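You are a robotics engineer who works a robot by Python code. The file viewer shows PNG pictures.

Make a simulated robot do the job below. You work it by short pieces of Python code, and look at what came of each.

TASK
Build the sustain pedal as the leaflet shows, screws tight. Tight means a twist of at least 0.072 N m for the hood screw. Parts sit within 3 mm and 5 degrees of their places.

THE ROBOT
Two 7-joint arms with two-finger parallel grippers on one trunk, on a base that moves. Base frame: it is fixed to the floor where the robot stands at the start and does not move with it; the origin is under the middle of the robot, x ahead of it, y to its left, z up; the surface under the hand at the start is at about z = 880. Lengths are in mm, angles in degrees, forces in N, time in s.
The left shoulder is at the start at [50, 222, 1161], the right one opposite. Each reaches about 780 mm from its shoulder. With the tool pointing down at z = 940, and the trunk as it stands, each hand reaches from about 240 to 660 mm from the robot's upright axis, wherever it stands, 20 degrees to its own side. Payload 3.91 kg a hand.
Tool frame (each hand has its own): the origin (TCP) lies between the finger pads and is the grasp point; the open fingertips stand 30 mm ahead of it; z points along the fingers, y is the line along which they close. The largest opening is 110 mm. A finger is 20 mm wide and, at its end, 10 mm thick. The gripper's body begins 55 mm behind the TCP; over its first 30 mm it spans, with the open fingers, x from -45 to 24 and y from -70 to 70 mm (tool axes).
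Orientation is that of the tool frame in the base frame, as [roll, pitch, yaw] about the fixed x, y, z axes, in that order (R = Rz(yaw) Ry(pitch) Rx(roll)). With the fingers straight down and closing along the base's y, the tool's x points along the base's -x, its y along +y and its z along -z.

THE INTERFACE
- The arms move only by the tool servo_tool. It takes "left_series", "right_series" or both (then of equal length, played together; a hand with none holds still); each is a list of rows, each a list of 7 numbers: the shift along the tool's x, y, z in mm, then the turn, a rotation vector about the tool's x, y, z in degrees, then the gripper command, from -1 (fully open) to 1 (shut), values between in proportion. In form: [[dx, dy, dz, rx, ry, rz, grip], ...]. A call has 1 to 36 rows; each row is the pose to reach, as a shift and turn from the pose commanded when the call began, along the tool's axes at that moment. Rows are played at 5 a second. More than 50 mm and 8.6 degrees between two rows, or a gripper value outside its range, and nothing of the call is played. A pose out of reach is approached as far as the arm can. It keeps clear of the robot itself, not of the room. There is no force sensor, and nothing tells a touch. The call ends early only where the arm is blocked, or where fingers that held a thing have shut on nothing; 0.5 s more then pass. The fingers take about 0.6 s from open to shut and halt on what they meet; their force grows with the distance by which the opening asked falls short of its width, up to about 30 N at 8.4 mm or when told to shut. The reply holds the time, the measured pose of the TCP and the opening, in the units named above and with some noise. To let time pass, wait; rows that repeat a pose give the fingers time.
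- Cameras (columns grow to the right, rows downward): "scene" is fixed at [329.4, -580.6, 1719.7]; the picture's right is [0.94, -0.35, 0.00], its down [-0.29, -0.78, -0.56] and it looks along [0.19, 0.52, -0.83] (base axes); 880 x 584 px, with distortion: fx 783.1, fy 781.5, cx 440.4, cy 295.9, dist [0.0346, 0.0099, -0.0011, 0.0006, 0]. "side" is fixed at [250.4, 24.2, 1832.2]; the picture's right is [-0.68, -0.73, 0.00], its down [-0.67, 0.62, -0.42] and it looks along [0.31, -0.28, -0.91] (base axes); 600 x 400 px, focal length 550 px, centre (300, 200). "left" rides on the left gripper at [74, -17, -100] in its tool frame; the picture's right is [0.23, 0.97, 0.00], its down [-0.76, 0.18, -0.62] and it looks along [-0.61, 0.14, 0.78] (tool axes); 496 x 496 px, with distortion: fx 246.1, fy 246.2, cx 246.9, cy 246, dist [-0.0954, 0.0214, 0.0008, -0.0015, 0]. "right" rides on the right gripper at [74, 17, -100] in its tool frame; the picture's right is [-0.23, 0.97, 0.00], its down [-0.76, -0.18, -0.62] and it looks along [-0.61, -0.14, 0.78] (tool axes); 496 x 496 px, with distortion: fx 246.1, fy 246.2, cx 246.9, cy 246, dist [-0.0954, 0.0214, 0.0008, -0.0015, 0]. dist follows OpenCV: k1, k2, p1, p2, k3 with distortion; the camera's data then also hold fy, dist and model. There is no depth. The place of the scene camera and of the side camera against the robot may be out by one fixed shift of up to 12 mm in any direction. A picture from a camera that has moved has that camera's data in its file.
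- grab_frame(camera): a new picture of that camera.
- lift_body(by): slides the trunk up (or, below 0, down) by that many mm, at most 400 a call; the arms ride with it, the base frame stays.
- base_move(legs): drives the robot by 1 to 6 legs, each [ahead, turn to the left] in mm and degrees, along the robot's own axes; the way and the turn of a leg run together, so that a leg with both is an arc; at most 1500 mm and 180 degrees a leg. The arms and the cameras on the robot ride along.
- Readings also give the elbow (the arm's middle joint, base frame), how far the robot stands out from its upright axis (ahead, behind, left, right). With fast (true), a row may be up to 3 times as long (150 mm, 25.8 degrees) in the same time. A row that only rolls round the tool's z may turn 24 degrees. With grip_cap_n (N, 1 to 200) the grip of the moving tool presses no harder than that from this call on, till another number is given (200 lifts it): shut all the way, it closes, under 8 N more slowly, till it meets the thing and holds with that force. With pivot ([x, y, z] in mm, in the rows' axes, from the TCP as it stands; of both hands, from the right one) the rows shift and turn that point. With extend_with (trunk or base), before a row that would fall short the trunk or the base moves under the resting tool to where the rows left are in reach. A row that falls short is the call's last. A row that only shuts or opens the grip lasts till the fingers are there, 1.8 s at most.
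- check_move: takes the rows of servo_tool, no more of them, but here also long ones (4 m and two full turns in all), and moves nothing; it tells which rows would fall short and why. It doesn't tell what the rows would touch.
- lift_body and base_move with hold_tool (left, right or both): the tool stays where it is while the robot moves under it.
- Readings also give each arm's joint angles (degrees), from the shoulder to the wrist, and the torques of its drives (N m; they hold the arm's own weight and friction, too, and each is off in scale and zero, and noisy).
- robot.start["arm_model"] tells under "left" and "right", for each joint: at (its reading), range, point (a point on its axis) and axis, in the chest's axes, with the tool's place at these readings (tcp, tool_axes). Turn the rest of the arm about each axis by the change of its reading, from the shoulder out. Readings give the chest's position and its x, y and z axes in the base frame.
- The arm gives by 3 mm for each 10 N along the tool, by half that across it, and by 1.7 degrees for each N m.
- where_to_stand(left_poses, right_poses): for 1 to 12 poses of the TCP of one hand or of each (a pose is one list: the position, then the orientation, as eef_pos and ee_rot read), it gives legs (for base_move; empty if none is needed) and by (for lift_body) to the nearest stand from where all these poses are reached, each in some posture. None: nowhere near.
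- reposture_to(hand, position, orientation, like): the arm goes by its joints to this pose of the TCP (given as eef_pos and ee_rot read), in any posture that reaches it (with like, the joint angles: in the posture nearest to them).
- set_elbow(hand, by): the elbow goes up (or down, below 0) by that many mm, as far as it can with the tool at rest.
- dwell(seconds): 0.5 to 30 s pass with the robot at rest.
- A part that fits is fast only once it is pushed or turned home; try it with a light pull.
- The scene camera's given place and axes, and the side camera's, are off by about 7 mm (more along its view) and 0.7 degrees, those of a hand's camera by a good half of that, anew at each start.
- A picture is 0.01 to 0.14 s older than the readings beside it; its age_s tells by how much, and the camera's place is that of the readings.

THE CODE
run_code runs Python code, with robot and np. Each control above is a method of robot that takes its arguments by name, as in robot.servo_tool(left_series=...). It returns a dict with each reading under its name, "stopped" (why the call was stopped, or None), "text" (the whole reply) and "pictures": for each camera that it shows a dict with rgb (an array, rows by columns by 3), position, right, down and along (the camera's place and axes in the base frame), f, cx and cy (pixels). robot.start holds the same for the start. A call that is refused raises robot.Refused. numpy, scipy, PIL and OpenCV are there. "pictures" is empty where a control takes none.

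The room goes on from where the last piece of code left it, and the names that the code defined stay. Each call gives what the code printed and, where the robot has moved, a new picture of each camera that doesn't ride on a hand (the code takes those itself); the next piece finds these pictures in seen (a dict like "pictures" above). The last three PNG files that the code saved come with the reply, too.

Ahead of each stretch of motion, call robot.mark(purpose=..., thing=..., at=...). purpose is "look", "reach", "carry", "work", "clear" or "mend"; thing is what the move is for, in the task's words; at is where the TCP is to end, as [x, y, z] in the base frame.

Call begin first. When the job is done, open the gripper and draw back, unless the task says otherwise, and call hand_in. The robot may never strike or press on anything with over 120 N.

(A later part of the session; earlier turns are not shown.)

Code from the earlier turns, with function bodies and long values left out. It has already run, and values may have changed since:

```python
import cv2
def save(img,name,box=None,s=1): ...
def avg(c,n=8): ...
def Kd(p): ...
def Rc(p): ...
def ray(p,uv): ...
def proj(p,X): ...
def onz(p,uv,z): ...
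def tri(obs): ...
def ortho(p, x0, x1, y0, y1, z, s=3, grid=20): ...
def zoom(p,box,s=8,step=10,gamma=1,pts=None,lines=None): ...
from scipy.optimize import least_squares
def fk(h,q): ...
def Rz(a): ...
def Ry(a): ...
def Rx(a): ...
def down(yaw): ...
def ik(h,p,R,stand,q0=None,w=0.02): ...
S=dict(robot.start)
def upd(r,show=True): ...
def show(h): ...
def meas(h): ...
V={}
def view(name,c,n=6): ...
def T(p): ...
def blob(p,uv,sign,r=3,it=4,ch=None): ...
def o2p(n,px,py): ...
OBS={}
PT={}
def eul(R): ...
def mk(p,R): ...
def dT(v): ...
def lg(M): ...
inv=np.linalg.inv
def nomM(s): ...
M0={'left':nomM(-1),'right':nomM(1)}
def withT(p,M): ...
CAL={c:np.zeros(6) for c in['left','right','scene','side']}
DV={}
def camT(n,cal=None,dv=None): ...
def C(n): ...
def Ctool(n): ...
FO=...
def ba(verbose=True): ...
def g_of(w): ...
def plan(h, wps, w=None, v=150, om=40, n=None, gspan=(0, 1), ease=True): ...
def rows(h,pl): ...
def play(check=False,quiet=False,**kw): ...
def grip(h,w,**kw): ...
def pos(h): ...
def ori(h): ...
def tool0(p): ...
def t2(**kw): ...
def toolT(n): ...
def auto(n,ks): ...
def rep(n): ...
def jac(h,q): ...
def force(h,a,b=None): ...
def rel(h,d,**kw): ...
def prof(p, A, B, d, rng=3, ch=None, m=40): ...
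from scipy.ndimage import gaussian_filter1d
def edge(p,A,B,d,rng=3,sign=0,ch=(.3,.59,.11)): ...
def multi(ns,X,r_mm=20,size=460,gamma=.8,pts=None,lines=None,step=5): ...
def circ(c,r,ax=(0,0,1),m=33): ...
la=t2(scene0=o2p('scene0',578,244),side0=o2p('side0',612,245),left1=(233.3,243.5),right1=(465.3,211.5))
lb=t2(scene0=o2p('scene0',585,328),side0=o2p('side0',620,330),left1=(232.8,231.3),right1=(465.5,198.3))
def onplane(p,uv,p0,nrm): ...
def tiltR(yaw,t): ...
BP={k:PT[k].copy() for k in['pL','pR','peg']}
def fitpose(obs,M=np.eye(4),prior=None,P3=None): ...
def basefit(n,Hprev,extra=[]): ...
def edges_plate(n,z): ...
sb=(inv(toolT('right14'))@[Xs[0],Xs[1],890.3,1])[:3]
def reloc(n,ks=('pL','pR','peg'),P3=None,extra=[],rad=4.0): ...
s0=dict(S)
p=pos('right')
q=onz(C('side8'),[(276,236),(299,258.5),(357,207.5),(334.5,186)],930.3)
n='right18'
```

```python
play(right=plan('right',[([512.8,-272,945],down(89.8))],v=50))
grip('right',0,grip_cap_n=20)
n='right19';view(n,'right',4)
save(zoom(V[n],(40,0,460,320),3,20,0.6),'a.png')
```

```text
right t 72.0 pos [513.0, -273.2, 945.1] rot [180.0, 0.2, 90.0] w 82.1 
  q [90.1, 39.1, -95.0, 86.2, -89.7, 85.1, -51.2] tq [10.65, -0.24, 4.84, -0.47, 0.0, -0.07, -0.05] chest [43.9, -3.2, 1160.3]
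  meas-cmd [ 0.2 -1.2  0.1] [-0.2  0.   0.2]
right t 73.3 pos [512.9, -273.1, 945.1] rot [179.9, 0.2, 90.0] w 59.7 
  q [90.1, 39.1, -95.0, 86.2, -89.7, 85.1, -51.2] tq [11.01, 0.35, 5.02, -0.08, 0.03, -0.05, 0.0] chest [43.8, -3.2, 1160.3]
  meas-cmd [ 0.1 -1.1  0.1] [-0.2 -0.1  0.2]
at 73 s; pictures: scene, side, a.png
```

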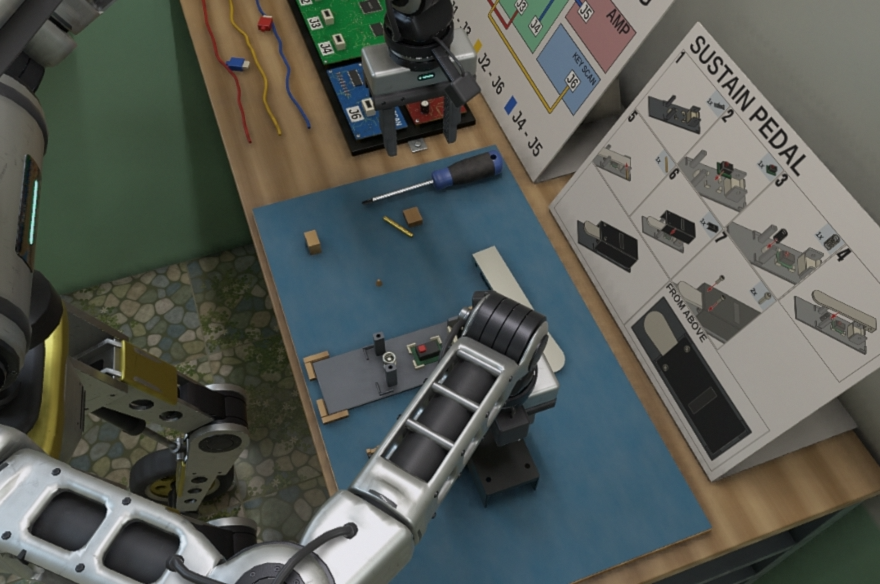

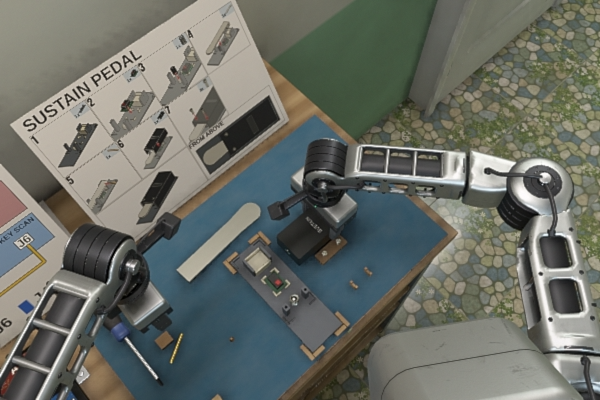

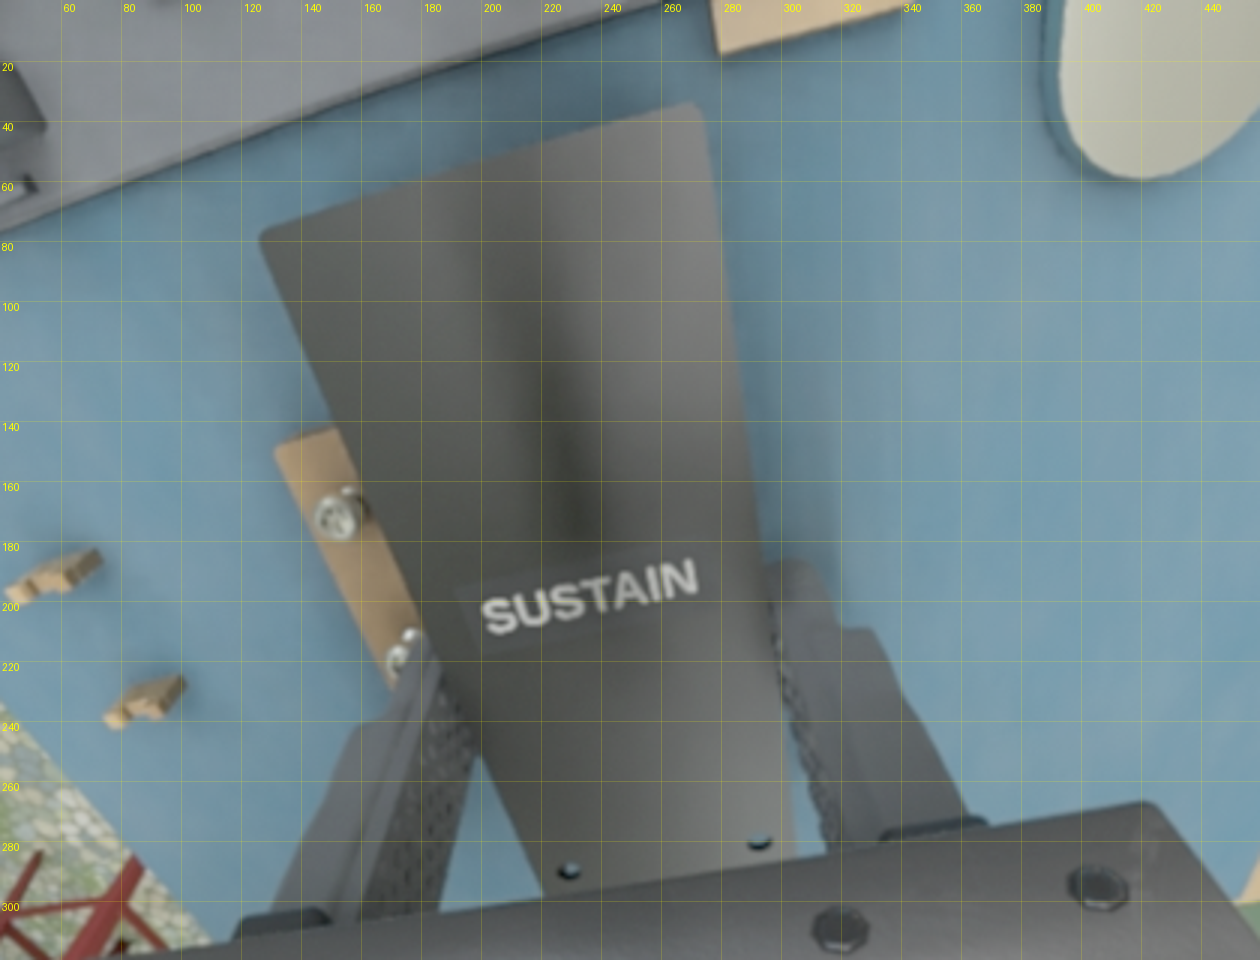

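```python
ld=np.array([np.cos(np.radians(-85.04)),np.sin(np.radians(-85.04)),0])
plv=np.array([606.9,-26.3,924])+60*ld; print(plv)
robot.mark(purpose='carry',thing='hood',at=[500,-415,990])
p=pos('right')
play(right=plan('right',[(p+[1,-3,35],None),([500,-415,990],down(10))],v=110,om=41))
robot.mark(purpose='reach',thing='lever',at=plv.tolist())
play(left=plan('left',[(plv+[-8,15,75],down(274)),(plv+[0,0,35],down(274.96))],v=130,w=48))
n='left3';view(n,'left',4);view('right20','right',4);view('scene20','scene');view('side20','side')
save(zoom(V[n],(60,0,496,330),3.4,20,0.7,pts=proj(C(n),[la,lb]+list(PT.values()))),'a.png')
save(zoom(V['right20'],(40,0,460,320),1.5,20,0.6),'b.png')
```

```text
[612.09 -86.08 924.  ]
right t 76.6 pos [501.8, -415.6, 989.0] rot [180.0, 0.2, 10.0] w 59.7 
  q [95.0, 52.9, -94.4, 78.5, -86.9, 90.4, 7.2] tq [10.56, -0.72, 5.08, -0.49, 0.11, 0.03, 0.02] chest [43.9, -3.2, 1160.0]
  meas-cmd [ 1.8 -0.6 -1. ] [-0.03  0.2   0.  ]
left t 79.6 pos [612.6, -88.7, 959.2] rot [179.7, -0.1, -85.0] w 47.0 
  q [94.8, -7.3, -109.6, 34.1, -70.2, 82.8, -37.3] tq [14.61, -0.65, 3.11, -1.87, 0.19, 0.1, 0.01] chest [43.9, -3.2, 1160.0]
  meas-cmd [ 0.51 -2.62  0.2 ] [-0.13  0.29  0.04]
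at 80 s; pictures: scene, side, a.png, b.png
```

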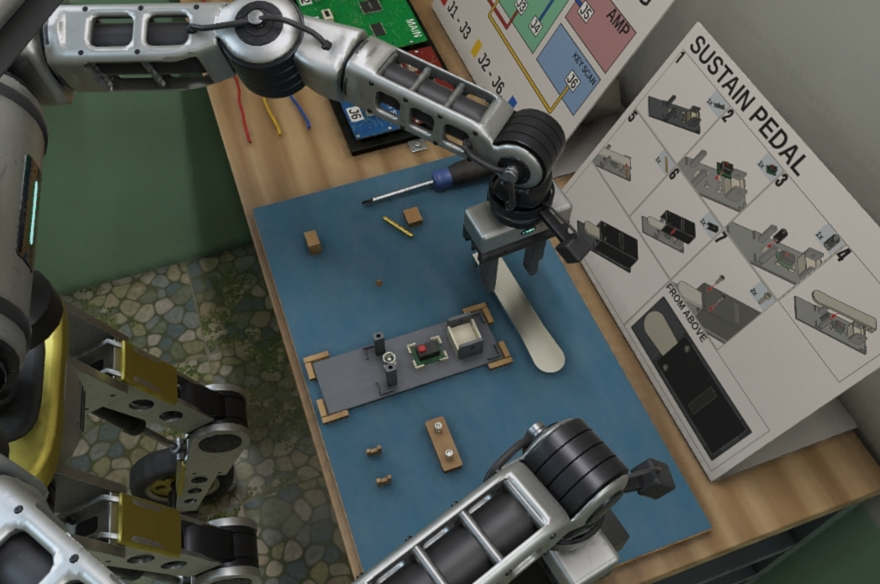

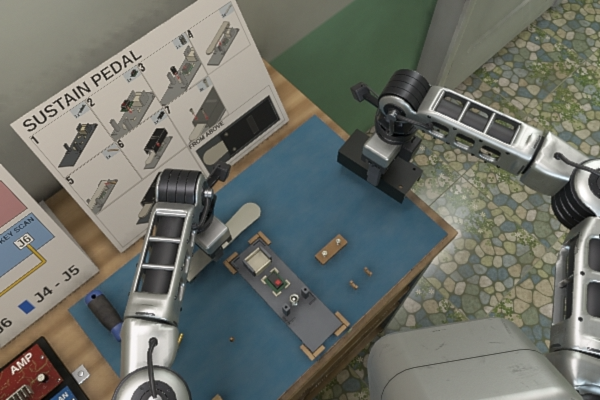

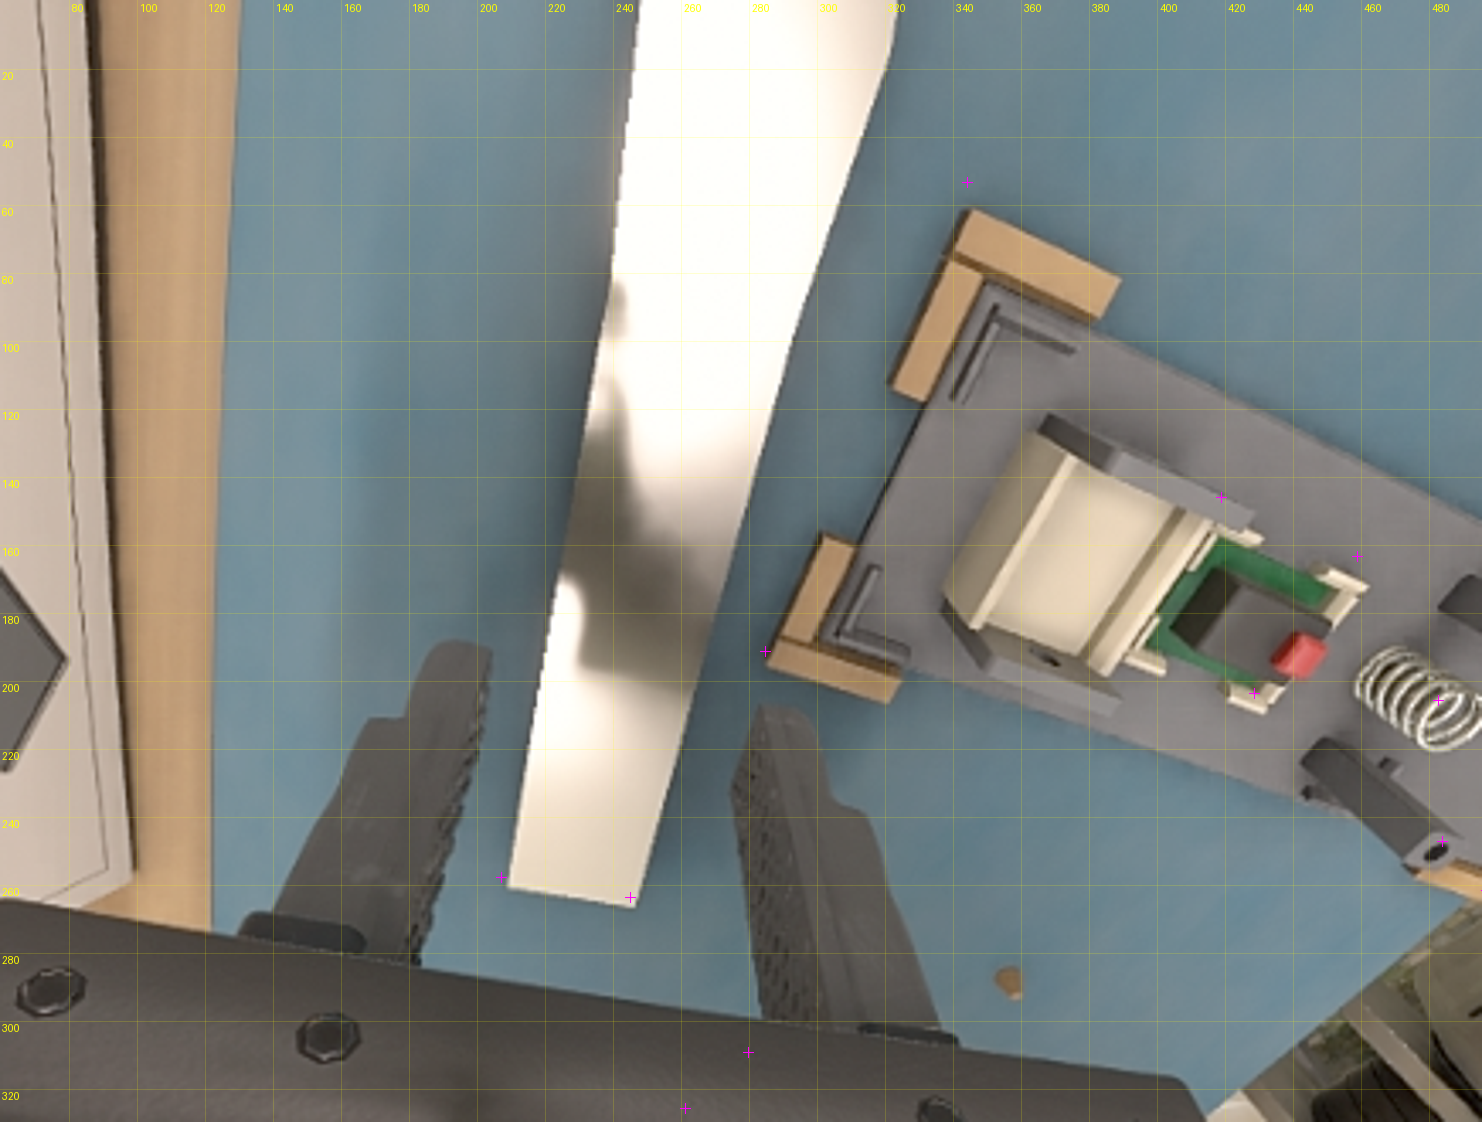

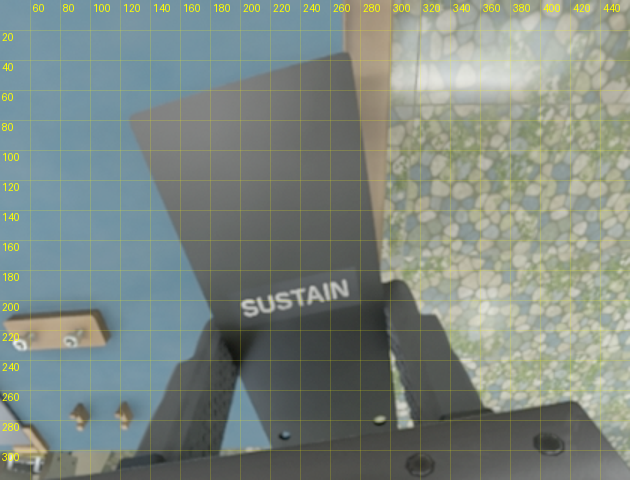

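```python
MP=dict(MZ=890.3,jx=465.1,jy=-139.9,JL=116.9,JW=44.5,JZ=895.0,JA=30.5,JB=30.,JT=7.,
 bx0=437.1,by0=-139.9,ba0=0.,bx1=437.2,by1=-140.4,ba1=0.,P0=-79.5,P1=135.5,PW=35.2,PZ=894.3,
 CX0=85.,CX1=115.,CY0=17.5,CY1=22.,CZ=922.,QX=6.,QY=4.5,QC=22.,QZ=932.4,r=.5,
 hx=467.2,hy=-254.8,hX=11.7,hY=31.,hZ=896.3,ax=541.9,ay=64.8,aX=10.5,aY=12.,aZ=898.5,cx=404.5,cy=64.8,cX=8.,cY=12.,cZ=908.)
EP0={'scene0','side0','left0','right0','left1','right1','right2','right3','right5','right6'}
def boxes(m,ep):
    B=[];I=np.eye(4); Tb=mk([m['bx%d'%ep],m['by%d'%ep],0],Rz(m['ba%d'%ep]))
    def add(nm,Tm,a,b,skip=()): B.append((nm,Tm,np.minimum(a,b).astype(float),np.maximum(a,b).astype(float),skip))
    for sx in(-1,1):
        for sy in(-1,1):
            X=m['jx']+sx*m['JL'];Y=m['jy']+sy*m['JW']
            add('jig',I,[X,Y,m['MZ']],[X-sx*m['JA'],Y-sy*m['JT'],m['JZ']],[(1,-sy)])
            add('jig',I,[X,Y-sy*m['JT'],m['MZ']],[X-sx*m['JT'],Y-sy*m['JB'],m['JZ']],[(0,-sx),(1,sy)])
    add('plate',Tb,[m['P0'],-m['PW'],m['MZ']],[m['P1'],m['PW'],m['PZ']])
    for s in(-1,1):
        add('cheek',Tb,[m['CX0'],s*m['CY0'],m['PZ']],[m['CX1'],s*m['CY1'],m['CZ']])
        add('post',Tb,[-m['QX'],s*(m['QC']-m['QY']),m['PZ']],[m['QX'],s*(m['QC']+m['QY']),m['QZ']])
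    for k in'hac': add('blk',I,[m[k+'x']-m[k+'X'],m[k+'y']-m[k+'Y'],m['MZ']],[m[k+'x']+m[k+'X'],m[k+'y']+m[k+'Y'],m[k+'Z']])
    return B
def hit(o,X,Tm,lo,hi):
    Ti=inv(Tm); o=Ti[:3,:3]@o+Ti[:3,3]; d=X@Ti[:3,:3].T+Ti[:3,3]-o; d[np.abs(d)<1e-9]=1e-9
    a=(lo-o)/d;b=(hi-o)/d; t0=np.minimum(a,b).max(1);t1=np.maximum(a,b).min(1)
    return (t0<t1)&(t0<1)&(t1>0)
OCC={}
def occl(n):
    I=np.eye(4);o=[(I,[520.5,-158,893],[555,-122,915])]+OCC.get(n,[])
    num=int(''.join(c for c in n if c.isdigit())); c=V[n]['cam']
    if (c!='left' and num<=19) or (c=='left' and num<=2): o.append((I,[481,-337,889],[545,-189,932]))
    if n not in EP0: o+=[(I,[433,-149,893],[451,-131,918]),(I,[475,-149,893],[504,-131,912])]
    o+=[(I,[462,y-5,893],[472,y+5,911]) for y in(-237.4,-272.4)]
    if c in M0:
        Tt=toolT(n);w=V[n]['w']/2
        o+=[(Tt,[-13,w-1.5,-60],[13,w+17,32]),(Tt,[-13,-w-17,-60],[13,-w+1.5,32]),(Tt,[-46,-72,-95],[25,72,-53])]
    elif n in('scene0','side0'): o+=[(I,[280,-395,1170],[385,-255,1450]),(I,[285,-35,1170],[390,110,1450])]
    return o
def assoc(n,rng=4,step=3.):
    p=C(n);o=p['position'];B=boxes(MP,0 if n in EP0 else 1); rec=[]
    for bi,(nm,Tm,lo,hi,skip) in enumerate(B):
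        ol=(inv(Tm)@np.r_[o,1])[:3]
        for ax in range(3):
            i,j=[a for a in range(3) if a!=ax]; L=hi[ax]-lo[ax]
            if L<5: continue
            for si in(-1,1):
              for sj in(-1,1):
                use=not((i,si) in skip or (j,sj) in skip)
                for t in np.linspace(2/L,1-2/L,max(1,int(L/(step if nm!='plate' else 2*step)))):
                    u=np.zeros(3);u[ax]=t;u[i]=(si+1)/2;u[j]=(sj+1)/2; X=lo+u*(hi-lo); v=ol-X
                    fi,fj=v[i]*si>0,v[j]*sj>0
                    if not(fi or fj): continue
                    off=np.zeros(3)
                    if not(j==2 and sj==-1):
                        a=np.array([1.,1.]) if fi and fj else np.abs([v[j],v[i]]); a/=np.linalg.norm(a); off[i]=si*(a[0]-1);off[j]=sj*(a[1]-1)
                    rec.append((bi,u,off,Tm[:3,:3]@X+Tm[:3,3],Tm[:3,ax],use and not(j==2 and sj==-1),bi*12+ax*4+si+1+(sj+1)//2))
    X=np.array([r[3] for r in rec]); ok=np.ones(len(X),bool)
    for nm,Tm,lo,hi,sk in B: ok&=~hit(o,X,Tm,lo+.05,hi-.05)
    for Tm,lo,hi in occl(n): ok&=~hit(o,X,Tm,np.array(lo,float),np.array(hi,float))
    uv=proj(p,X); Hh,W=p['rgb'].shape[:2]; ok&=(uv[:,0]>5)&(uv[:,1]>5)&(uv[:,0]<W-6)&(uv[:,1]<Hh-6)
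    rec=[r for r,k in zip(rec,ok) if k]
    if not rec: return None
    X=X[ok];uv=uv[ok]; d=proj(p,X+.1*np.array([r[4] for r in rec]))-uv; sc=np.linalg.norm(d,axis=1); d/=sc[:,None]; nr=np.c_[-d[:,1],d[:,0]]
    eid=np.array([r[6] for r in rec]); D=uv[None]-uv[:,None]
    dn=np.abs((D*nr[:,None]).sum(2)); near=(np.abs((D*d[:,None]).sum(2))<6*10*sc[:,None])&(eid[None]!=eid[:,None])&(np.abs(d@d.T)>.9)
    gap=np.where(near,dn,99).min(1)
    os=np.arange(-rng-1.5,rng+1.51,.125); G=(uv[:,None,None]+os[None,:,None,None]*nr[:,None,None]+np.array([-1.5,-.5,.5,1.5])[None,None,:,None]*d[:,None,None]).astype(np.float32)
    im=p['rgb'].astype(np.float32); a=cv2.remap(im,G[...,0].reshape(len(X),-1),G[...,1].reshape(len(X),-1),cv2.INTER_CUBIC).reshape(len(X),len(os),4,3).mean(2)
    g=np.linalg.norm(gaussian_filter1d(a,4,axis=1,order=1),axis=2)*8
    gw=g*(np.abs(os)[None]<=np.minimum(rng,gap*.6)[:,None]); k=gw.argmax(1); k=np.clip(k,1,len(os)-2); ii=np.arange(len(X))
    good=(g[ii,k]>7)&(g[ii,k]>=g[ii,k-1])&(g[ii,k]>=g[ii,k+1])&(gap>2.5)&np.array([r[5] for r in rec])
    return dict(bi=np.array([r[0] for r in rec])[good],u=np.array([r[1] for r in rec])[good],off=np.array([r[2] for r in rec])[good],uv=(uv+nr*os[k][:,None])[good],nr=nr[good])
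def barr(ep):
    B=boxes(MP,ep); return np.array([b[1] for b in B]),np.array([b[2] for b in B]),np.array([b[3] for b in B])
def eres(p,A,BA):
    Tm,lo,hi=[a[A['bi']] for a in BA]; X=lo+A['u']*(hi-lo)+MP['r']*A['off']; X=np.einsum('nij,nj->ni',Tm[:,:3,:3],X)+Tm[:,:3,3]
    return ((proj(p,X)-A['uv'])*A['nr']).sum(1)
def wire(n):
    L=[]
    for nm,Tm,lo,hi,sk in boxes(MP,0 if n in EP0 else 1):
        c=[(lo[0],lo[1]),(hi[0],lo[1]),(hi[0],hi[1]),(lo[0],hi[1]),(lo[0],lo[1])]
        X=np.concatenate([np.linspace([*c[i],hi[2]],[*c[i+1],hi[2]],12) for i in range(4)])@Tm[:3,:3].T+Tm[:3,3]
        u=proj(C(n),X)
        if np.abs(u).max()<1500: L.append(u)
    return L
PR=np.array([1.2,1.2,.7,.15,.15,.15])
def loc(n,pts=[],rngs=(4,2.5,1.5),verbose=True):
    x=DV.get(n,np.zeros(6)).copy();BA=barr(0 if n in EP0 else 1)
    for rg in ([None] if pts else [])+list(rngs):
        A=assoc(n,rg) if rg else None
        def f(x):
            p=withT(V[n],camT(n,dv=x)); o=[x/PR]+[(proj(p,X)-uv)/s for X,uv,s in pts]
            if A is not None and len(A['bi']): o.append(eres(p,A,BA)/.6)
            return np.concatenate(o)
        s=least_squares(f,x,loss='soft_l1',f_scale=1.); x=s.x; DV[n]=x.copy()
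    if verbose: print(n,len(s.fun)-6,'rms',np.sqrt(np.mean(s.fun[6:]**2)).round(2),'dv',x)
for k,uv in dict(j2=(345.5,60.7),j1=(285,195.5),la=(209,260.5),lb=(246.3,266.3)).items(): OBS['left3',k]=np.array(uv)
for k,uv in dict(la=(175.3,61.3),lb=(210.3,63.5),j3=(465,45.5),b1=(243.3,162.3),b2=(351.7,186.7),sdh=(126,185.3),tip=(279.5,202),m1=(120,205),pinB=(256.7,138.7),pinA=(269.8,177.5)).items(): OBS['left2',k]=np.array(uv)
for n,a,b in[('scene0',o2p('scene0',578,244),o2p('scene0',585,328)),('side0',o2p('side0',612,245),o2p('side0',620,330)),('left1',(233.3,243.5),(232.8,231.3)),('right1',(465.3,211.5),(465.5,198.3))]:
    OBS[n,'la']=np.array(a);OBS[n,'lb']=np.array(b)
PT['la']=la;PT['lb']=lb
for n in['left2','left3']: loc(n,[(PT[k],uv,1.) for (m,k),uv in OBS.items() if m==n])
NS=['scene0','side0','left0','right0','left1','right1','right2','right3','right5','right6','right12','right15','right16','right17','right18','left2','left3','scene20','side20']
for n in NS:
    if n.startswith('right'): loc(n)
A=assoc('left3',2)
save(zoom(V['left3'],(270,40,496,270),6,20,0.7,pts=A['uv'],lines=wire('left3')),'a.png')
```

```text
left2 82 rms 0.6 dv [2.54 0.15 0.38 0.04 0.25 0.04]
left3 148 rms 0.83 dv [ 3.7  -1.78  0.32 -0.1  -0.1  -0.02]
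right0 137 rms 0.76 dv [ 0.38 -0.62  0.17 -0.05  0.16  0.09]
right1 148 rms 0.78 dv [ 0.47 -0.22 -0.14 -0.05  0.1   0.07]
right2 241 rms 1.04 dv [ 0.22  0.32  0.56 -0.33  0.09 -0.01]
right3 112 rms 0.85 dv [1.15 0.32 0.66 0.02 0.38 0.24]
right5 136 rms 1.01 dv [ 0.07 -1.23  1.95 -0.49  0.14  0.09]
right6 133 rms 1.07 dv [ 0.62 -1.01  0.38 -0.48  0.27  0.24]
right12 84 rms 0.87 dv [-2.17 -0.76  3.94  0.04  0.23 -0.11]
right15 169 rms 1.29 dv [ 1.81  0.44  0.33 -0.09 -0.99  0.12]
right16 186 rms 1.47 dv [ 0.63  0.39 -0.06  0.06 -0.11 -0.13]
right17 141 rms 0.92 dv [ 2.16  0.44 -0.17 -0.12 -0.78  0.07]
right18 66 rms 0.86 dv [ 0.65  1.13  1.49 -0.13  0.43 -0.34]
at 80 s; pictures: a.png
```

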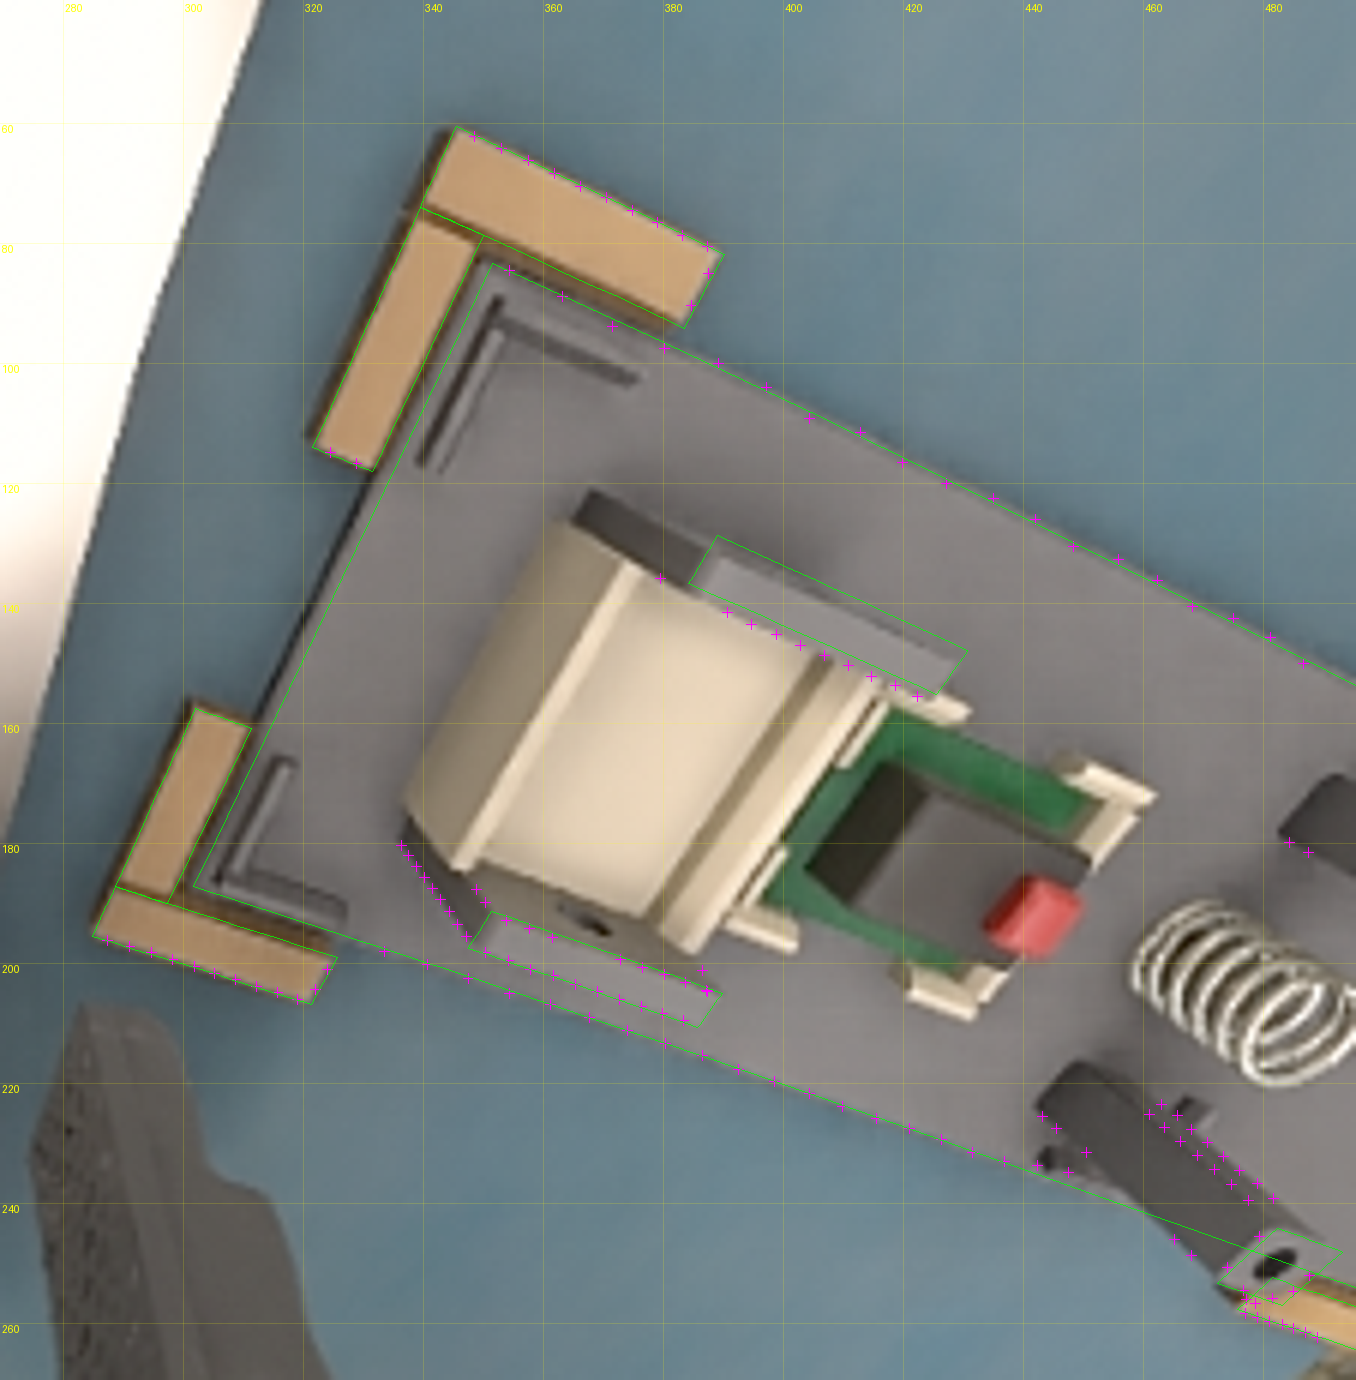

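```python
import time
for n in['right12','right15','right16','right17']: DV[n]=np.zeros(6)
for n,k,uv,r_ in[('right12','pL',(273.5,151),9),('right12','pR',(165.5,177.5),9),('right15','pL',(225,191),7),('right15','pR',(244,246.5),5),('right16','pR',(244.7,271),5.5),('right17','pL',(228,172.5),6),('right17','pR',(245.5,227),5),('left3','pL',(482,250),5)]:
    OBS[n,k]=blob(V[n],uv,-1,r_,8)
for n in['scene20','side20']:
    for k in('pL','pR'): OBS[n,k]=blob(V[n],OBS[n[:-2]+'0',k],-1,2.5,6)
for key in[k for k in OBS if k[1] in('l1','l2','l3')]: OBS.pop(key)
MP.update(CY0=16.6,CY1=21.3,CZ=921.5)
FO['left']+=[((1,-29.9),(193,187)),((1,29.9),(293,208.5)),((-1,29.9),(284,233.5))]
ARM={'left':np.zeros(3),'right':np.zeros(3)}
def camT(n,cal=None,dv=None):
    p=V[n];c=p['cam']; cal=CAL[c] if cal is None else cal
    if c in M0:
        if 'T0' not in p: p['T0']=tool0(p)
        return mk(ARM[c],np.eye(3))@p['T0']@dT(DV.get(n,np.zeros(6)) if dv is None else dv)@M0[c]@dT(cal)
    return T(p)@dT(cal)
def Tb(ep=1): return mk([MP['bx%d'%ep],MP['by%d'%ep],0],Rz(MP['ba%d'%ep]))
def bp(x,y,z,ep=1): return (Tb(ep)@[x,y,z,1])[:3]
def gba(rng,iters=3):
    AS={n:assoc(n,rng) for n in NS}
    ks=sorted(k for k in set(k for n,k in OBS) if sum(kk==k and n in NS for n,kk in OBS)>1 and k not in('pL','pR'))
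    mks=list(MP); m0=dict(MP)
    var=[(MP,k) for k in mks]+[(CAL[c],i) for c in CAL for i in range(6)]+[(ARM['left'],i) for i in range(3)]
    own=[None]*len(mks)+[c for c in CAL for i in range(6)]+['left']*3
    for k in ks: PT[k]=np.array(PT[k],float); var+=[(PT[k],i) for i in range(3)]; own+=['pt']*3
    for n in NS:
        if V[n]['cam'] in M0: DV[n]=np.array(DV.get(n,np.zeros(6))); var+=[(DV[n],i) for i in range(6)]; own+=[n]*6
    def rv(n,BA):
        p=C(n);ep=0 if n in EP0 else 1; kk=[k for k in ks+['pL','pR'] if (n,k) in OBS]; o=[eres(p,AS[n],BA[ep])/.7]
        if kk:
            X=[bp(0,MP['QC']*(1 if k=='pL' else -1),MP['QZ'],ep) if k in('pL','pR') else PT[k] for k in kk]
            o.append(((proj(p,X)-[OBS[n,k] for k in kk])/np.array([.12 if k in('pL','pR','peg') else .5 for k in kk])[:,None]).ravel())
        if V[n]['cam'] in M0: o.append(DV[n]/PR)
        return np.concatenate(o)
    def rp():
        o=[np.array([(MP[k]-m0[k])/2 for k in mks]),ARM['left']/1.5]
        for c in CAL:
            o.append(CAL[c]/([2.5]*3+[.3]*3 if c in M0 else [10]*3+[.5]*3))
            if c in M0: o.append((proj(Ctool(c+'0'),[[9.2*a[0],a[1],30] for a,b in FO[c]])-[b for a,b in FO[c]]).ravel()/.6)
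        return np.concatenate(o)
    for it in range(iters):
        BA=[barr(0),barr(1)]; r0={n:rv(n,BA) for n in NS}; f0=np.concatenate([rp()]+[r0[n] for n in NS]); J=[]
        for (d,i),ow in zip(var,own):
            d[i]+=1e-3; B2=[barr(0),barr(1)] if ow is None else BA
            J.append((np.concatenate([rp()]+[rv(n,B2) if ow in(None,'pt',n,V[n]['cam']) else r0[n] for n in NS])-f0)/1e-3); d[i]-=1e-3
        J=np.array(J).T; w=1/(1+(f0/1.2)**2); w[:len(rp())]=1; Hs=J.T@(J*w[:,None]); dx=-np.linalg.solve(Hs,J.T@(w*f0))
        for (d,i),e in zip(var,dx): d[i]+=e
    sd=np.sqrt(np.diag(inv(Hs))); print('n',len(f0),'med',np.median(np.abs(f0)))
    return {k:'%.2f+-%.2f'%(MP[k],s) for k,s in zip(mks,sd)}
for c in CAL: CAL[c]=np.array(CAL[c])
t0=time.time()
for rg in(3,2,1.5): o=gba(rg,2)
print(o,time.time()-t0);print(CAL,ARM)
for n in NS:
    if n in DV: rep(n)
A=assoc('right15',2)
save(zoom(V['right15'],(190,90,460,270),5,20,0.6,pts=A['uv'],lines=wire('right15')),'a.png')
```

```text
n 3581 med 0.3149591232089507
n 3573 med 0.24481265028172614
n 3456 med 0.20873996169569464
{'MZ': '890.32+-2.00', 'jx': '464.62+-0.38', 'jy': '-140.07+-0.38', 'JL': '116.54+-0.22', 'JW': '44.61+-0.10', 'JZ': '895.59+-0.45', 'JA': '30.42+-0.14', 'JB': '30.24+-0.14', 'JT': '7.03+-2.00', 'bx0': '436.70+-0.37', 'by0': '-140.10+-0.38', 'ba0': '-0.02+-0.04', 'bx1': '436.90+-0.37', 'by1': '-140.57+-0.38', 'ba1': '0.15+-0.04', 'P0': '-79.69+-0.21', 'P1': '135.52+-0.29', 'PW': '35.53+-0.08', 'PZ': '893.98+-0.48', 'CX0': '84.62+-0.18', 'CX1': '114.92+-0.23', 'CY0': '16.77+-0.07', 'CY1': '21.09+-0.07', 'CZ': '924.50+-0.44', 'QX': '5.74+-0.05', 'QY': '4.44+-0.05', 'QC': '21.93+-0.04', 'QZ': '932.33+-0.42', 'r': '0.64+-0.17', 'hx': '466.67+-0.38', 'hy': '-254.90+-0.43', 'hX': '11.35+-0.07', 'hY':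 '31.14+-0.11', 'hZ': '898.44+-0.47', 'ax': '541.47+-0.48', 'ay': '64.29+-0.60', 'aX': '10.13+-0.20', 'aY': '12.27+-0.19', 'aZ': '899.38+-0.71', 'cx': '404.26+-0.43', 'cy': '64.43+-0.54', 'cX': '7.57+-0.14', 'cY': '12.04+-0.17', 'cZ': '909.20+-0.62'} 4.106597185134888
{'left': array([ 4.21, -0.51, -0.85,  0.07, -0.33,  0.12]), 'right': array([ 1.69, -0.62,  1.29,  0.27, -0.07, -0.08]), 'scene': array([ 4.61, -0.77, 12.14, -0.16,  0.41, -0.43]), 'side': array([ -1.26, -14.89,   1.67,   0.01,   0.2 ,   0.02])} {'left': array([-0.2 , -1.83,  0.53]), 'right': array([0., 0., 0.])}
left0 BA [ 338.16   34.61 1208.83] [ 179.99    0.08 -179.94] -meas [-1.54 -1.89  0.73] -cam [-1.43 -1.06  0.18] -cmd 
right0 BA [ 333.15 -324.62 1203.64] [-180.      0.06  179.9 ] -meas [-0.45 -0.62 -0.26] -cam [-1.81  0.04  0.44] -cmd 
left1 BA [ 383.89  -17.93 1208.62] [179.98   0.08 171.68] -meas [-0.41 -2.03  0.82] -cam [-0.1  -1.4  -0.41] -cmd 
right1 BA [ 326.3  -372.14 1204.24] [-179.91    0.06  171.54] -meas [ 0.7   0.76 -0.26] -cam [-2.23  0.08 -0.13] -cmd 
right2 BA [ 432.89 -205.34 1015.13] [-179.87   -0.11   95.95] -meas [0.69 1.06 0.13] -cam [-0.66  1.   -0.29] -cmd [ 0.89 -0.34  0.13]
right3 BA [ 428.18 -212.88  925.64] [179.96  -0.    99.34] -meas [-0.02  1.42  0.14] -cam [-1.36  1.18  1.6 ] -cmd [-0.12  1.32 -0.86]
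right5 BA [ 486.9  -142.03  941.48] [179.75   0.14 179.86] -meas [-0.5  -0.43 -0.12] -cam [-1.79 -0.73  0.01] -cmd [-0.8  -1.83 -1.52]
right6 BA [ 487.5  -139.71  930.16] [179.77   0.07 179.72] -meas [-1.2  -0.51 -0.14] -cam [-2.2  -1.21  0.51] -cmd [-1.   -1.21  1.66]
right12 BA [ 483.75 -139.55  937.83] [-179.65   15.66 -179.57] -meas [ 1.05 -0.05 -2.07] -cam [ 1.34  0.35 -1.88] -cmd [ 2.73  0.12 -2.84]
right15 BA [ 443.24 -134.86  957.53] [-179.99    7.01   90.12] -meas [-0.16 -1.36 -0.27] -cam [-0.42 -0.09  1.1 ] -cmd [ 0.67  1.57 -0.  ]
right16 BA [ 441.99 -137.32  934.88] [179.94   6.86  90.26] -meas [-0.61 -0.32  0.48] -cam [-0.29  0.17  1.57] -cmd [ 0.52  1.11 -0.35]
right17 BA [ 441.74 -135.57  976.31] [179.99   6.85  89.76] -meas [1.04 0.03 0.81] -cam [-0.18  1.06  0.53] -cmd [ 0.26 -0.14 -0.92]
right18 BA [ 513.43 -265.23  974.95] [179.96   0.04  89.95] -meas [ 1.23  1.87 -0.55] -cam [-0.84 -0.96  1.71] -cmd [ 0.43  0.77 -1.05]
left2 BA [ 544.71   40.19 1085.85] [179.94  -0.15 -92.23] -meas [-0.69 -4.11  0.45] -cam [ 0.65 -1.83 -0.24] -cmd [-0.29 -4.81  0.85]
left3 BA [613.09 -91.92 959.9 ] [179.93  -0.   -84.99] -meas [ 0.49 -3.22  0.7 ] -cam [ 2.15 -2.42  0.18] -cmd [ 1.01 -5.84  0.9 ]
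at 80 s; pictures: a.png
```

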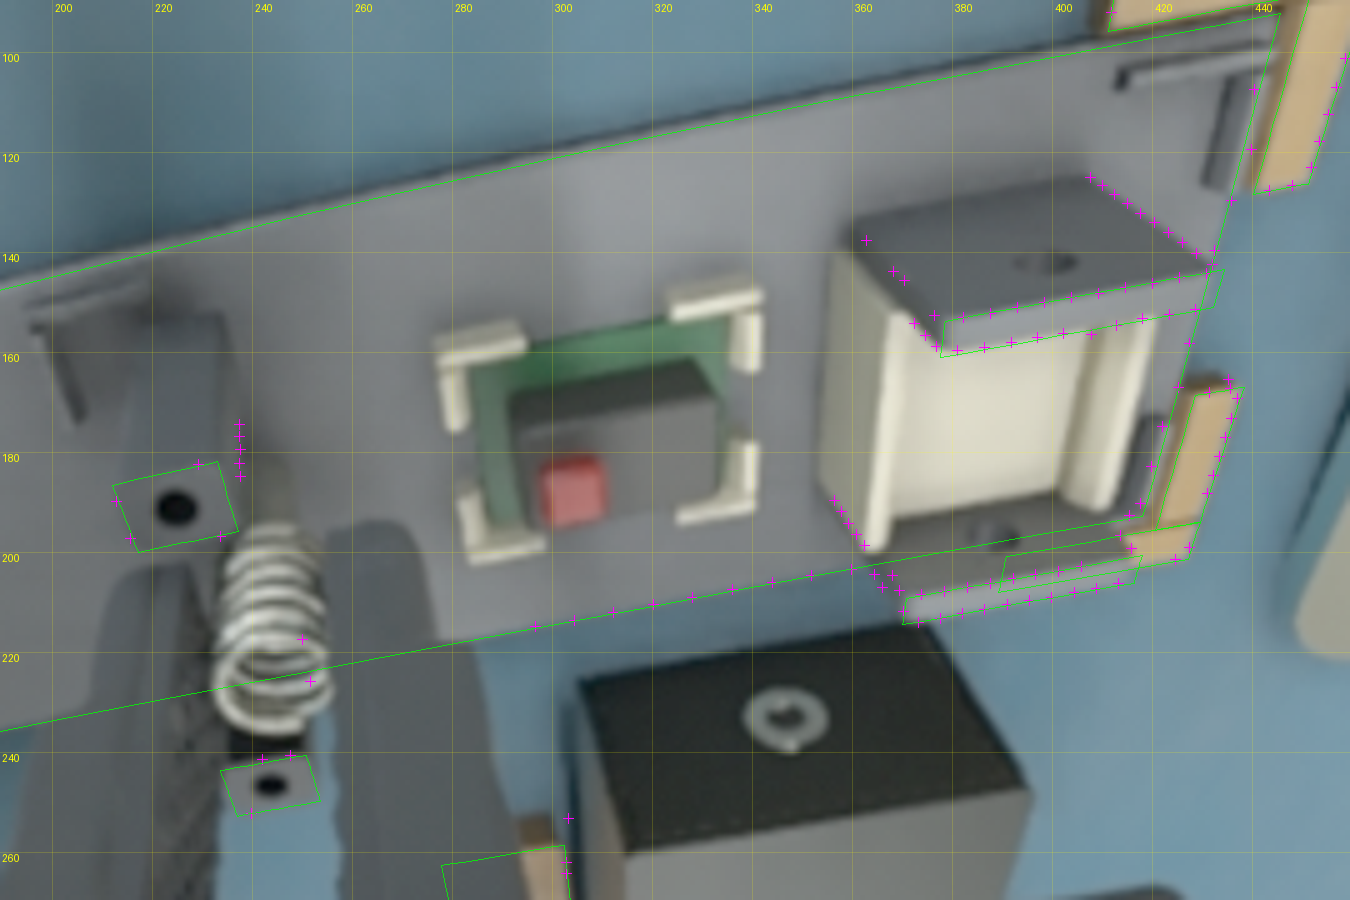

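```python
print(PT['la'],PT['lb'])
le=(PT['la']+PT['lb'])/2
tg=le+55*ld; tg[2]=923.8; d=tg-toolT('left3')[:3,3]; print(tg,d)
p=pos('left'); s0=dict(S)
play(left=plan('left',[(p+d*[1,1,.5],None),(p+d,None)],v=50,w=41,gspan=(0,.4)))
print(force('left',s0))
n='left4';view(n,'left',4);DV[n]=DV['left3'].copy();loc(n);rep(n)
save(zoom(V[n],(150,60,420,310),5,20,0.7,lines=wire(n),pts=proj(C(n),[PT['la'],PT['lb']])),'a.png')
```

```text
[621.94 -25.28 906.56] [589.7  -28.56 906.4 ]
[610.57 -81.71 923.8 ] [ -2.52  10.2  -36.1 ]
left t 81.1 pos [610.7, -78.2, 923.5] rot [179.7, 0.0, -85.0] w 41.8 
  q [91.9, -4.5, -110.9, 38.5, -71.9, 78.6, -35.8] tq [14.42, -1.56, 3.38, -1.9, 0.09, -0.01, -0.05] chest [43.9, -3.3, 1160.0]
  meas-cmd [ 1.14 -2.33  0.6 ] [-0.03  0.3   0.04]
[ 0.52 -0.52 -0.17]
left4 129 rms 0.76 dv [ 1.94 -0.96  0.37  0.05 -0.16  0.  ]
left4 BA [611.03 -80.96 923.25] [179.87   0.18 -84.98] -meas [ 0.33 -2.76 -0.25] -cam [ 1.01 -2.72  0.55] -cmd [ 1.47 -5.09  0.36]
at 81 s; pictures: scene, side, a.png
```

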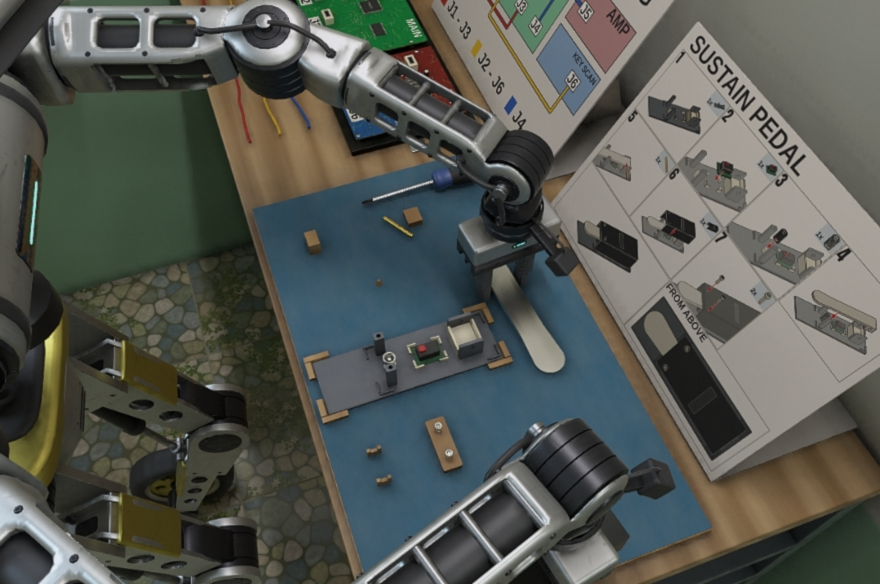

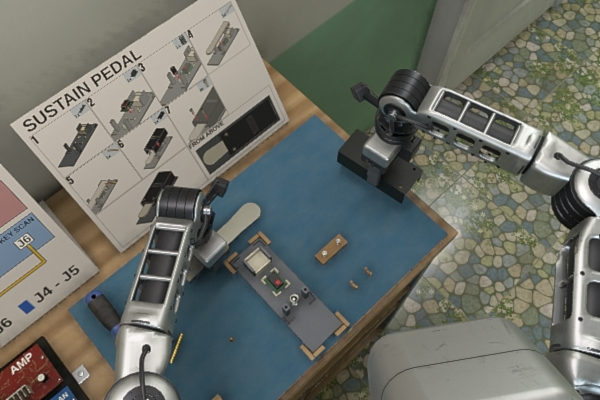

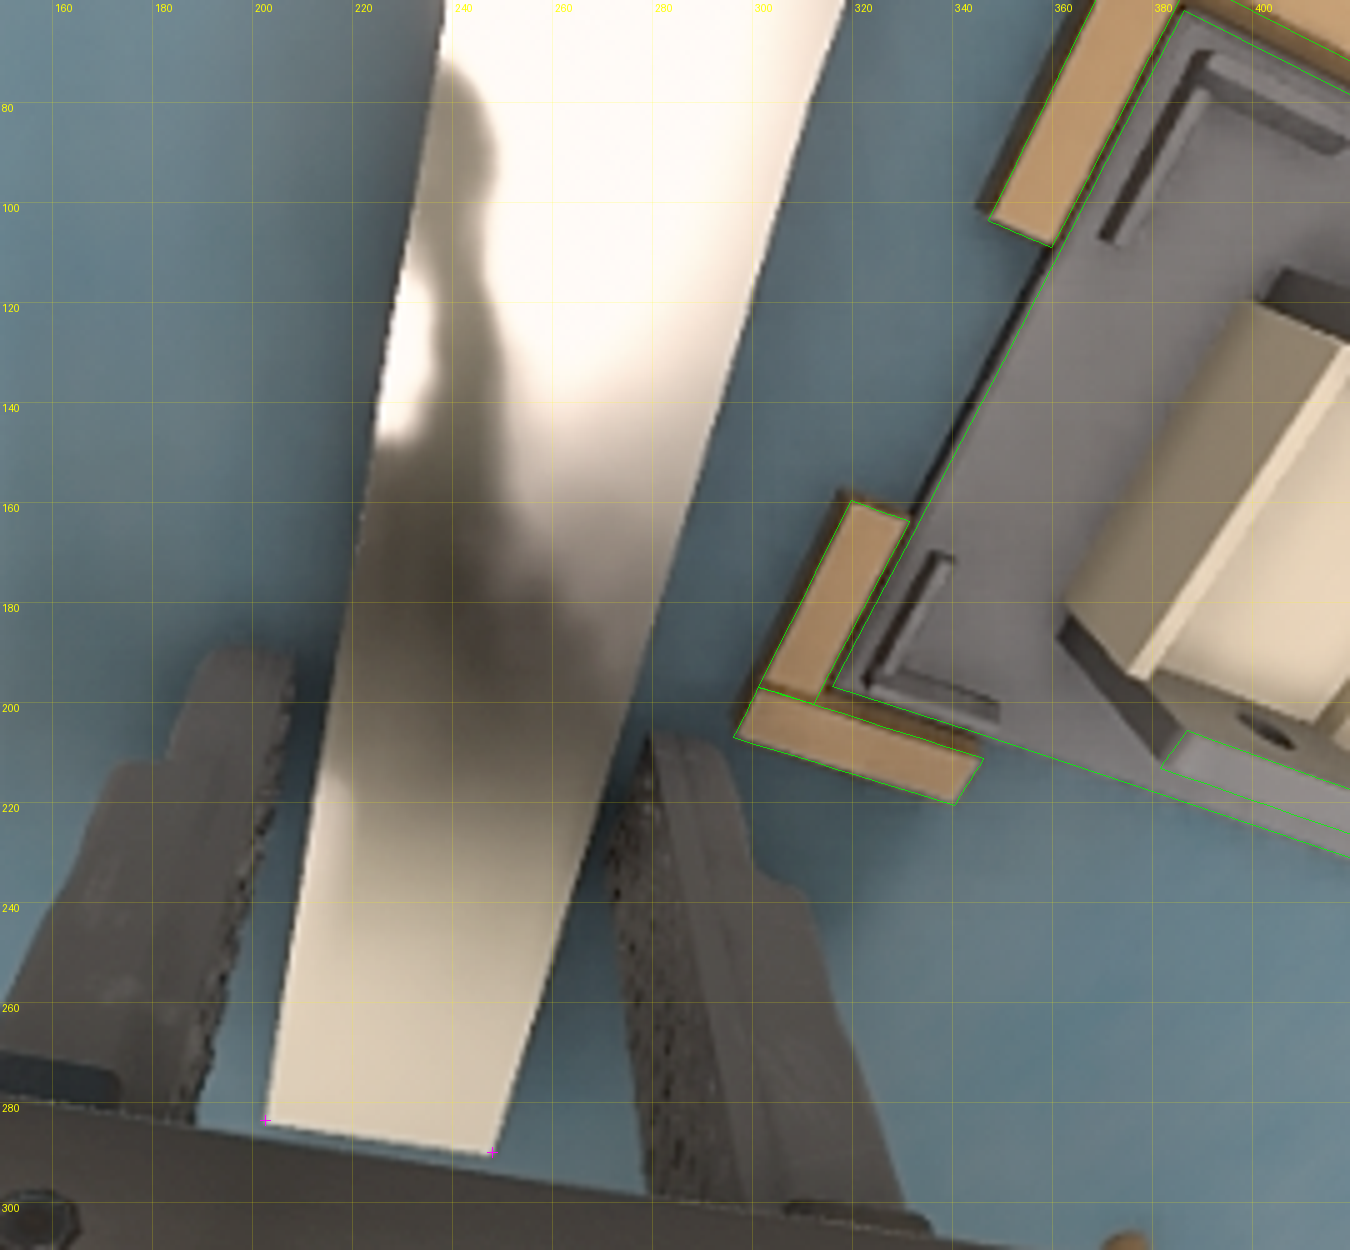

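```python
grip('left',0,grip_cap_n=30)
n='left5';view(n,'left',4);DV[n]=DV['left4'].copy();loc(n);rep(n)
Tbi=inv(Tb()); tl=lambda X:(Tbi@np.r_[X,1])[:3]
yv=Tb()[:3,1]
print('hole +y outer',tl(onplane(C('right15'),(398.5,142),bp(0,MP['CY1'],0),yv)),tl(onplane(C('right17'),(387,127),bp(0,MP['CY1'],0),yv)))
print('hole -y inner',tl(onplane(C('right15'),(388,196.7),bp(0,-MP['CY0'],0),yv)))
print('hole +y inner',tl(onplane(C('left4'),(402.7,205.8),bp(0,MP['CY0'],0),yv)),tl(onplane(C('left3'),(367,192.5),bp(0,MP['CY0'],0),yv)))
print('floor',[tl(onplane(C('right15'),uv,bp(0,-MP['CY0'],0),yv)) for uv in[(368,193.3),(401,187.3),(407,191),(411,191.7),(362,199.7),(366,199.7)]])
print('floor',[tl(onplane(C('left3'),uv,bp(0,MP['CY0'],0),yv)) for uv in[(349,182.5),(376,192),(382.5,197),(385.5,198.5),(344.5,183.7),(347,184.7)]])
ln=np.cross([0,0,1],ld)
for nn,uv in[('right10',(368.3,253)),('left1',(227,228.6)),('right1',(456.5,198))]:
    if nn=='right10': c0=onplane(C(nn),(383.5,258),PT['lb'],ln); print([ (lambda q:(q@ld,q[2]))(onplane(C(nn),u,PT['lb'],ln)-c0) for u in[uv,(379,244),(353,250),(355,256.5)]])
    else: q=onplane(C(nn),uv,PT['lb'],ln)-PT['lb']; print(q@ld,q[2])
save(np.hstack([zoom(V[k],(180,180,300,300),6,10,0.7) for k in('left4','left5')]),'a.png')
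save(np.hstack([zoom(V[k],(335,225,400,275),11,5,0.7) for k in('right10','right12')]),'b.png')
```

```text
left t 81.9 pos [611.0, -78.0, 923.6] rot [179.8, 0.0, -85.0] w 31.2 
  q [91.9, -4.5, -110.9, 38.5, -71.9, 78.5, -35.8] tq [14.34, -1.1, 3.7, -1.45, 0.37, 0.04, -0.03] chest [43.9, -3.1, 1160.0]
  meas-cmd [ 1.44 -2.13  0.7 ] [-0.02  0.2   0.04]
left5 129 rms 0.69 dv [ 1.91 -1.11  0.4   0.13 -0.19 -0.  ]
left5 BA [611.36 -80.79 923.28] [-180.      0.21  -84.97] -meas [ 0.36 -2.79 -0.32] -cam [ 1.04 -2.75  0.5 ] -cmd [ 1.79 -4.92  0.39]
hole +y outer [ 99.63  21.09 915.73] [100.24  21.09 915.18]
hole -y inner [ 99.68 -16.77 915.22]
hole +y inner [100.14  16.77 916.19] [ 99.66  16.77 915.26]
floor [array([ 89.16, -16.77, 907.71]), array([111.93, -16.77, 907.78]), array([113.56, -16.77, 912.9 ]), array([115.52, -16.77, 914.38]), array([ 82.97, -16.77, 913.38]), array([ 85.38, -16.77, 914.15])]
floor [array([110.62,  16.77, 907.45]), array([ 88.22,  16.77, 906.98]), array([ 85.79,  16.77, 912.94]), array([ 83.73,  16.77, 913.84]), array([116.38,  16.77, 913.49]), array([114.58,  16.77, 913.75])]
[(np.float64(10.918566221166516), np.float64(-8.685563328900002)), (np.float64(-1.7334839095357255), np.float64(-15.694466829570842)), (np.float64(23.162168835135827), np.float64(-15.656588617969419)), (np.float64(23.632646328297284), np.float64(-8.16024395934403))]
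11.323451826222353 -7.901123775547035
11.547209227238444 -8.7267602383439
at 82 s; pictures: scene, side, a.png, b.png
```

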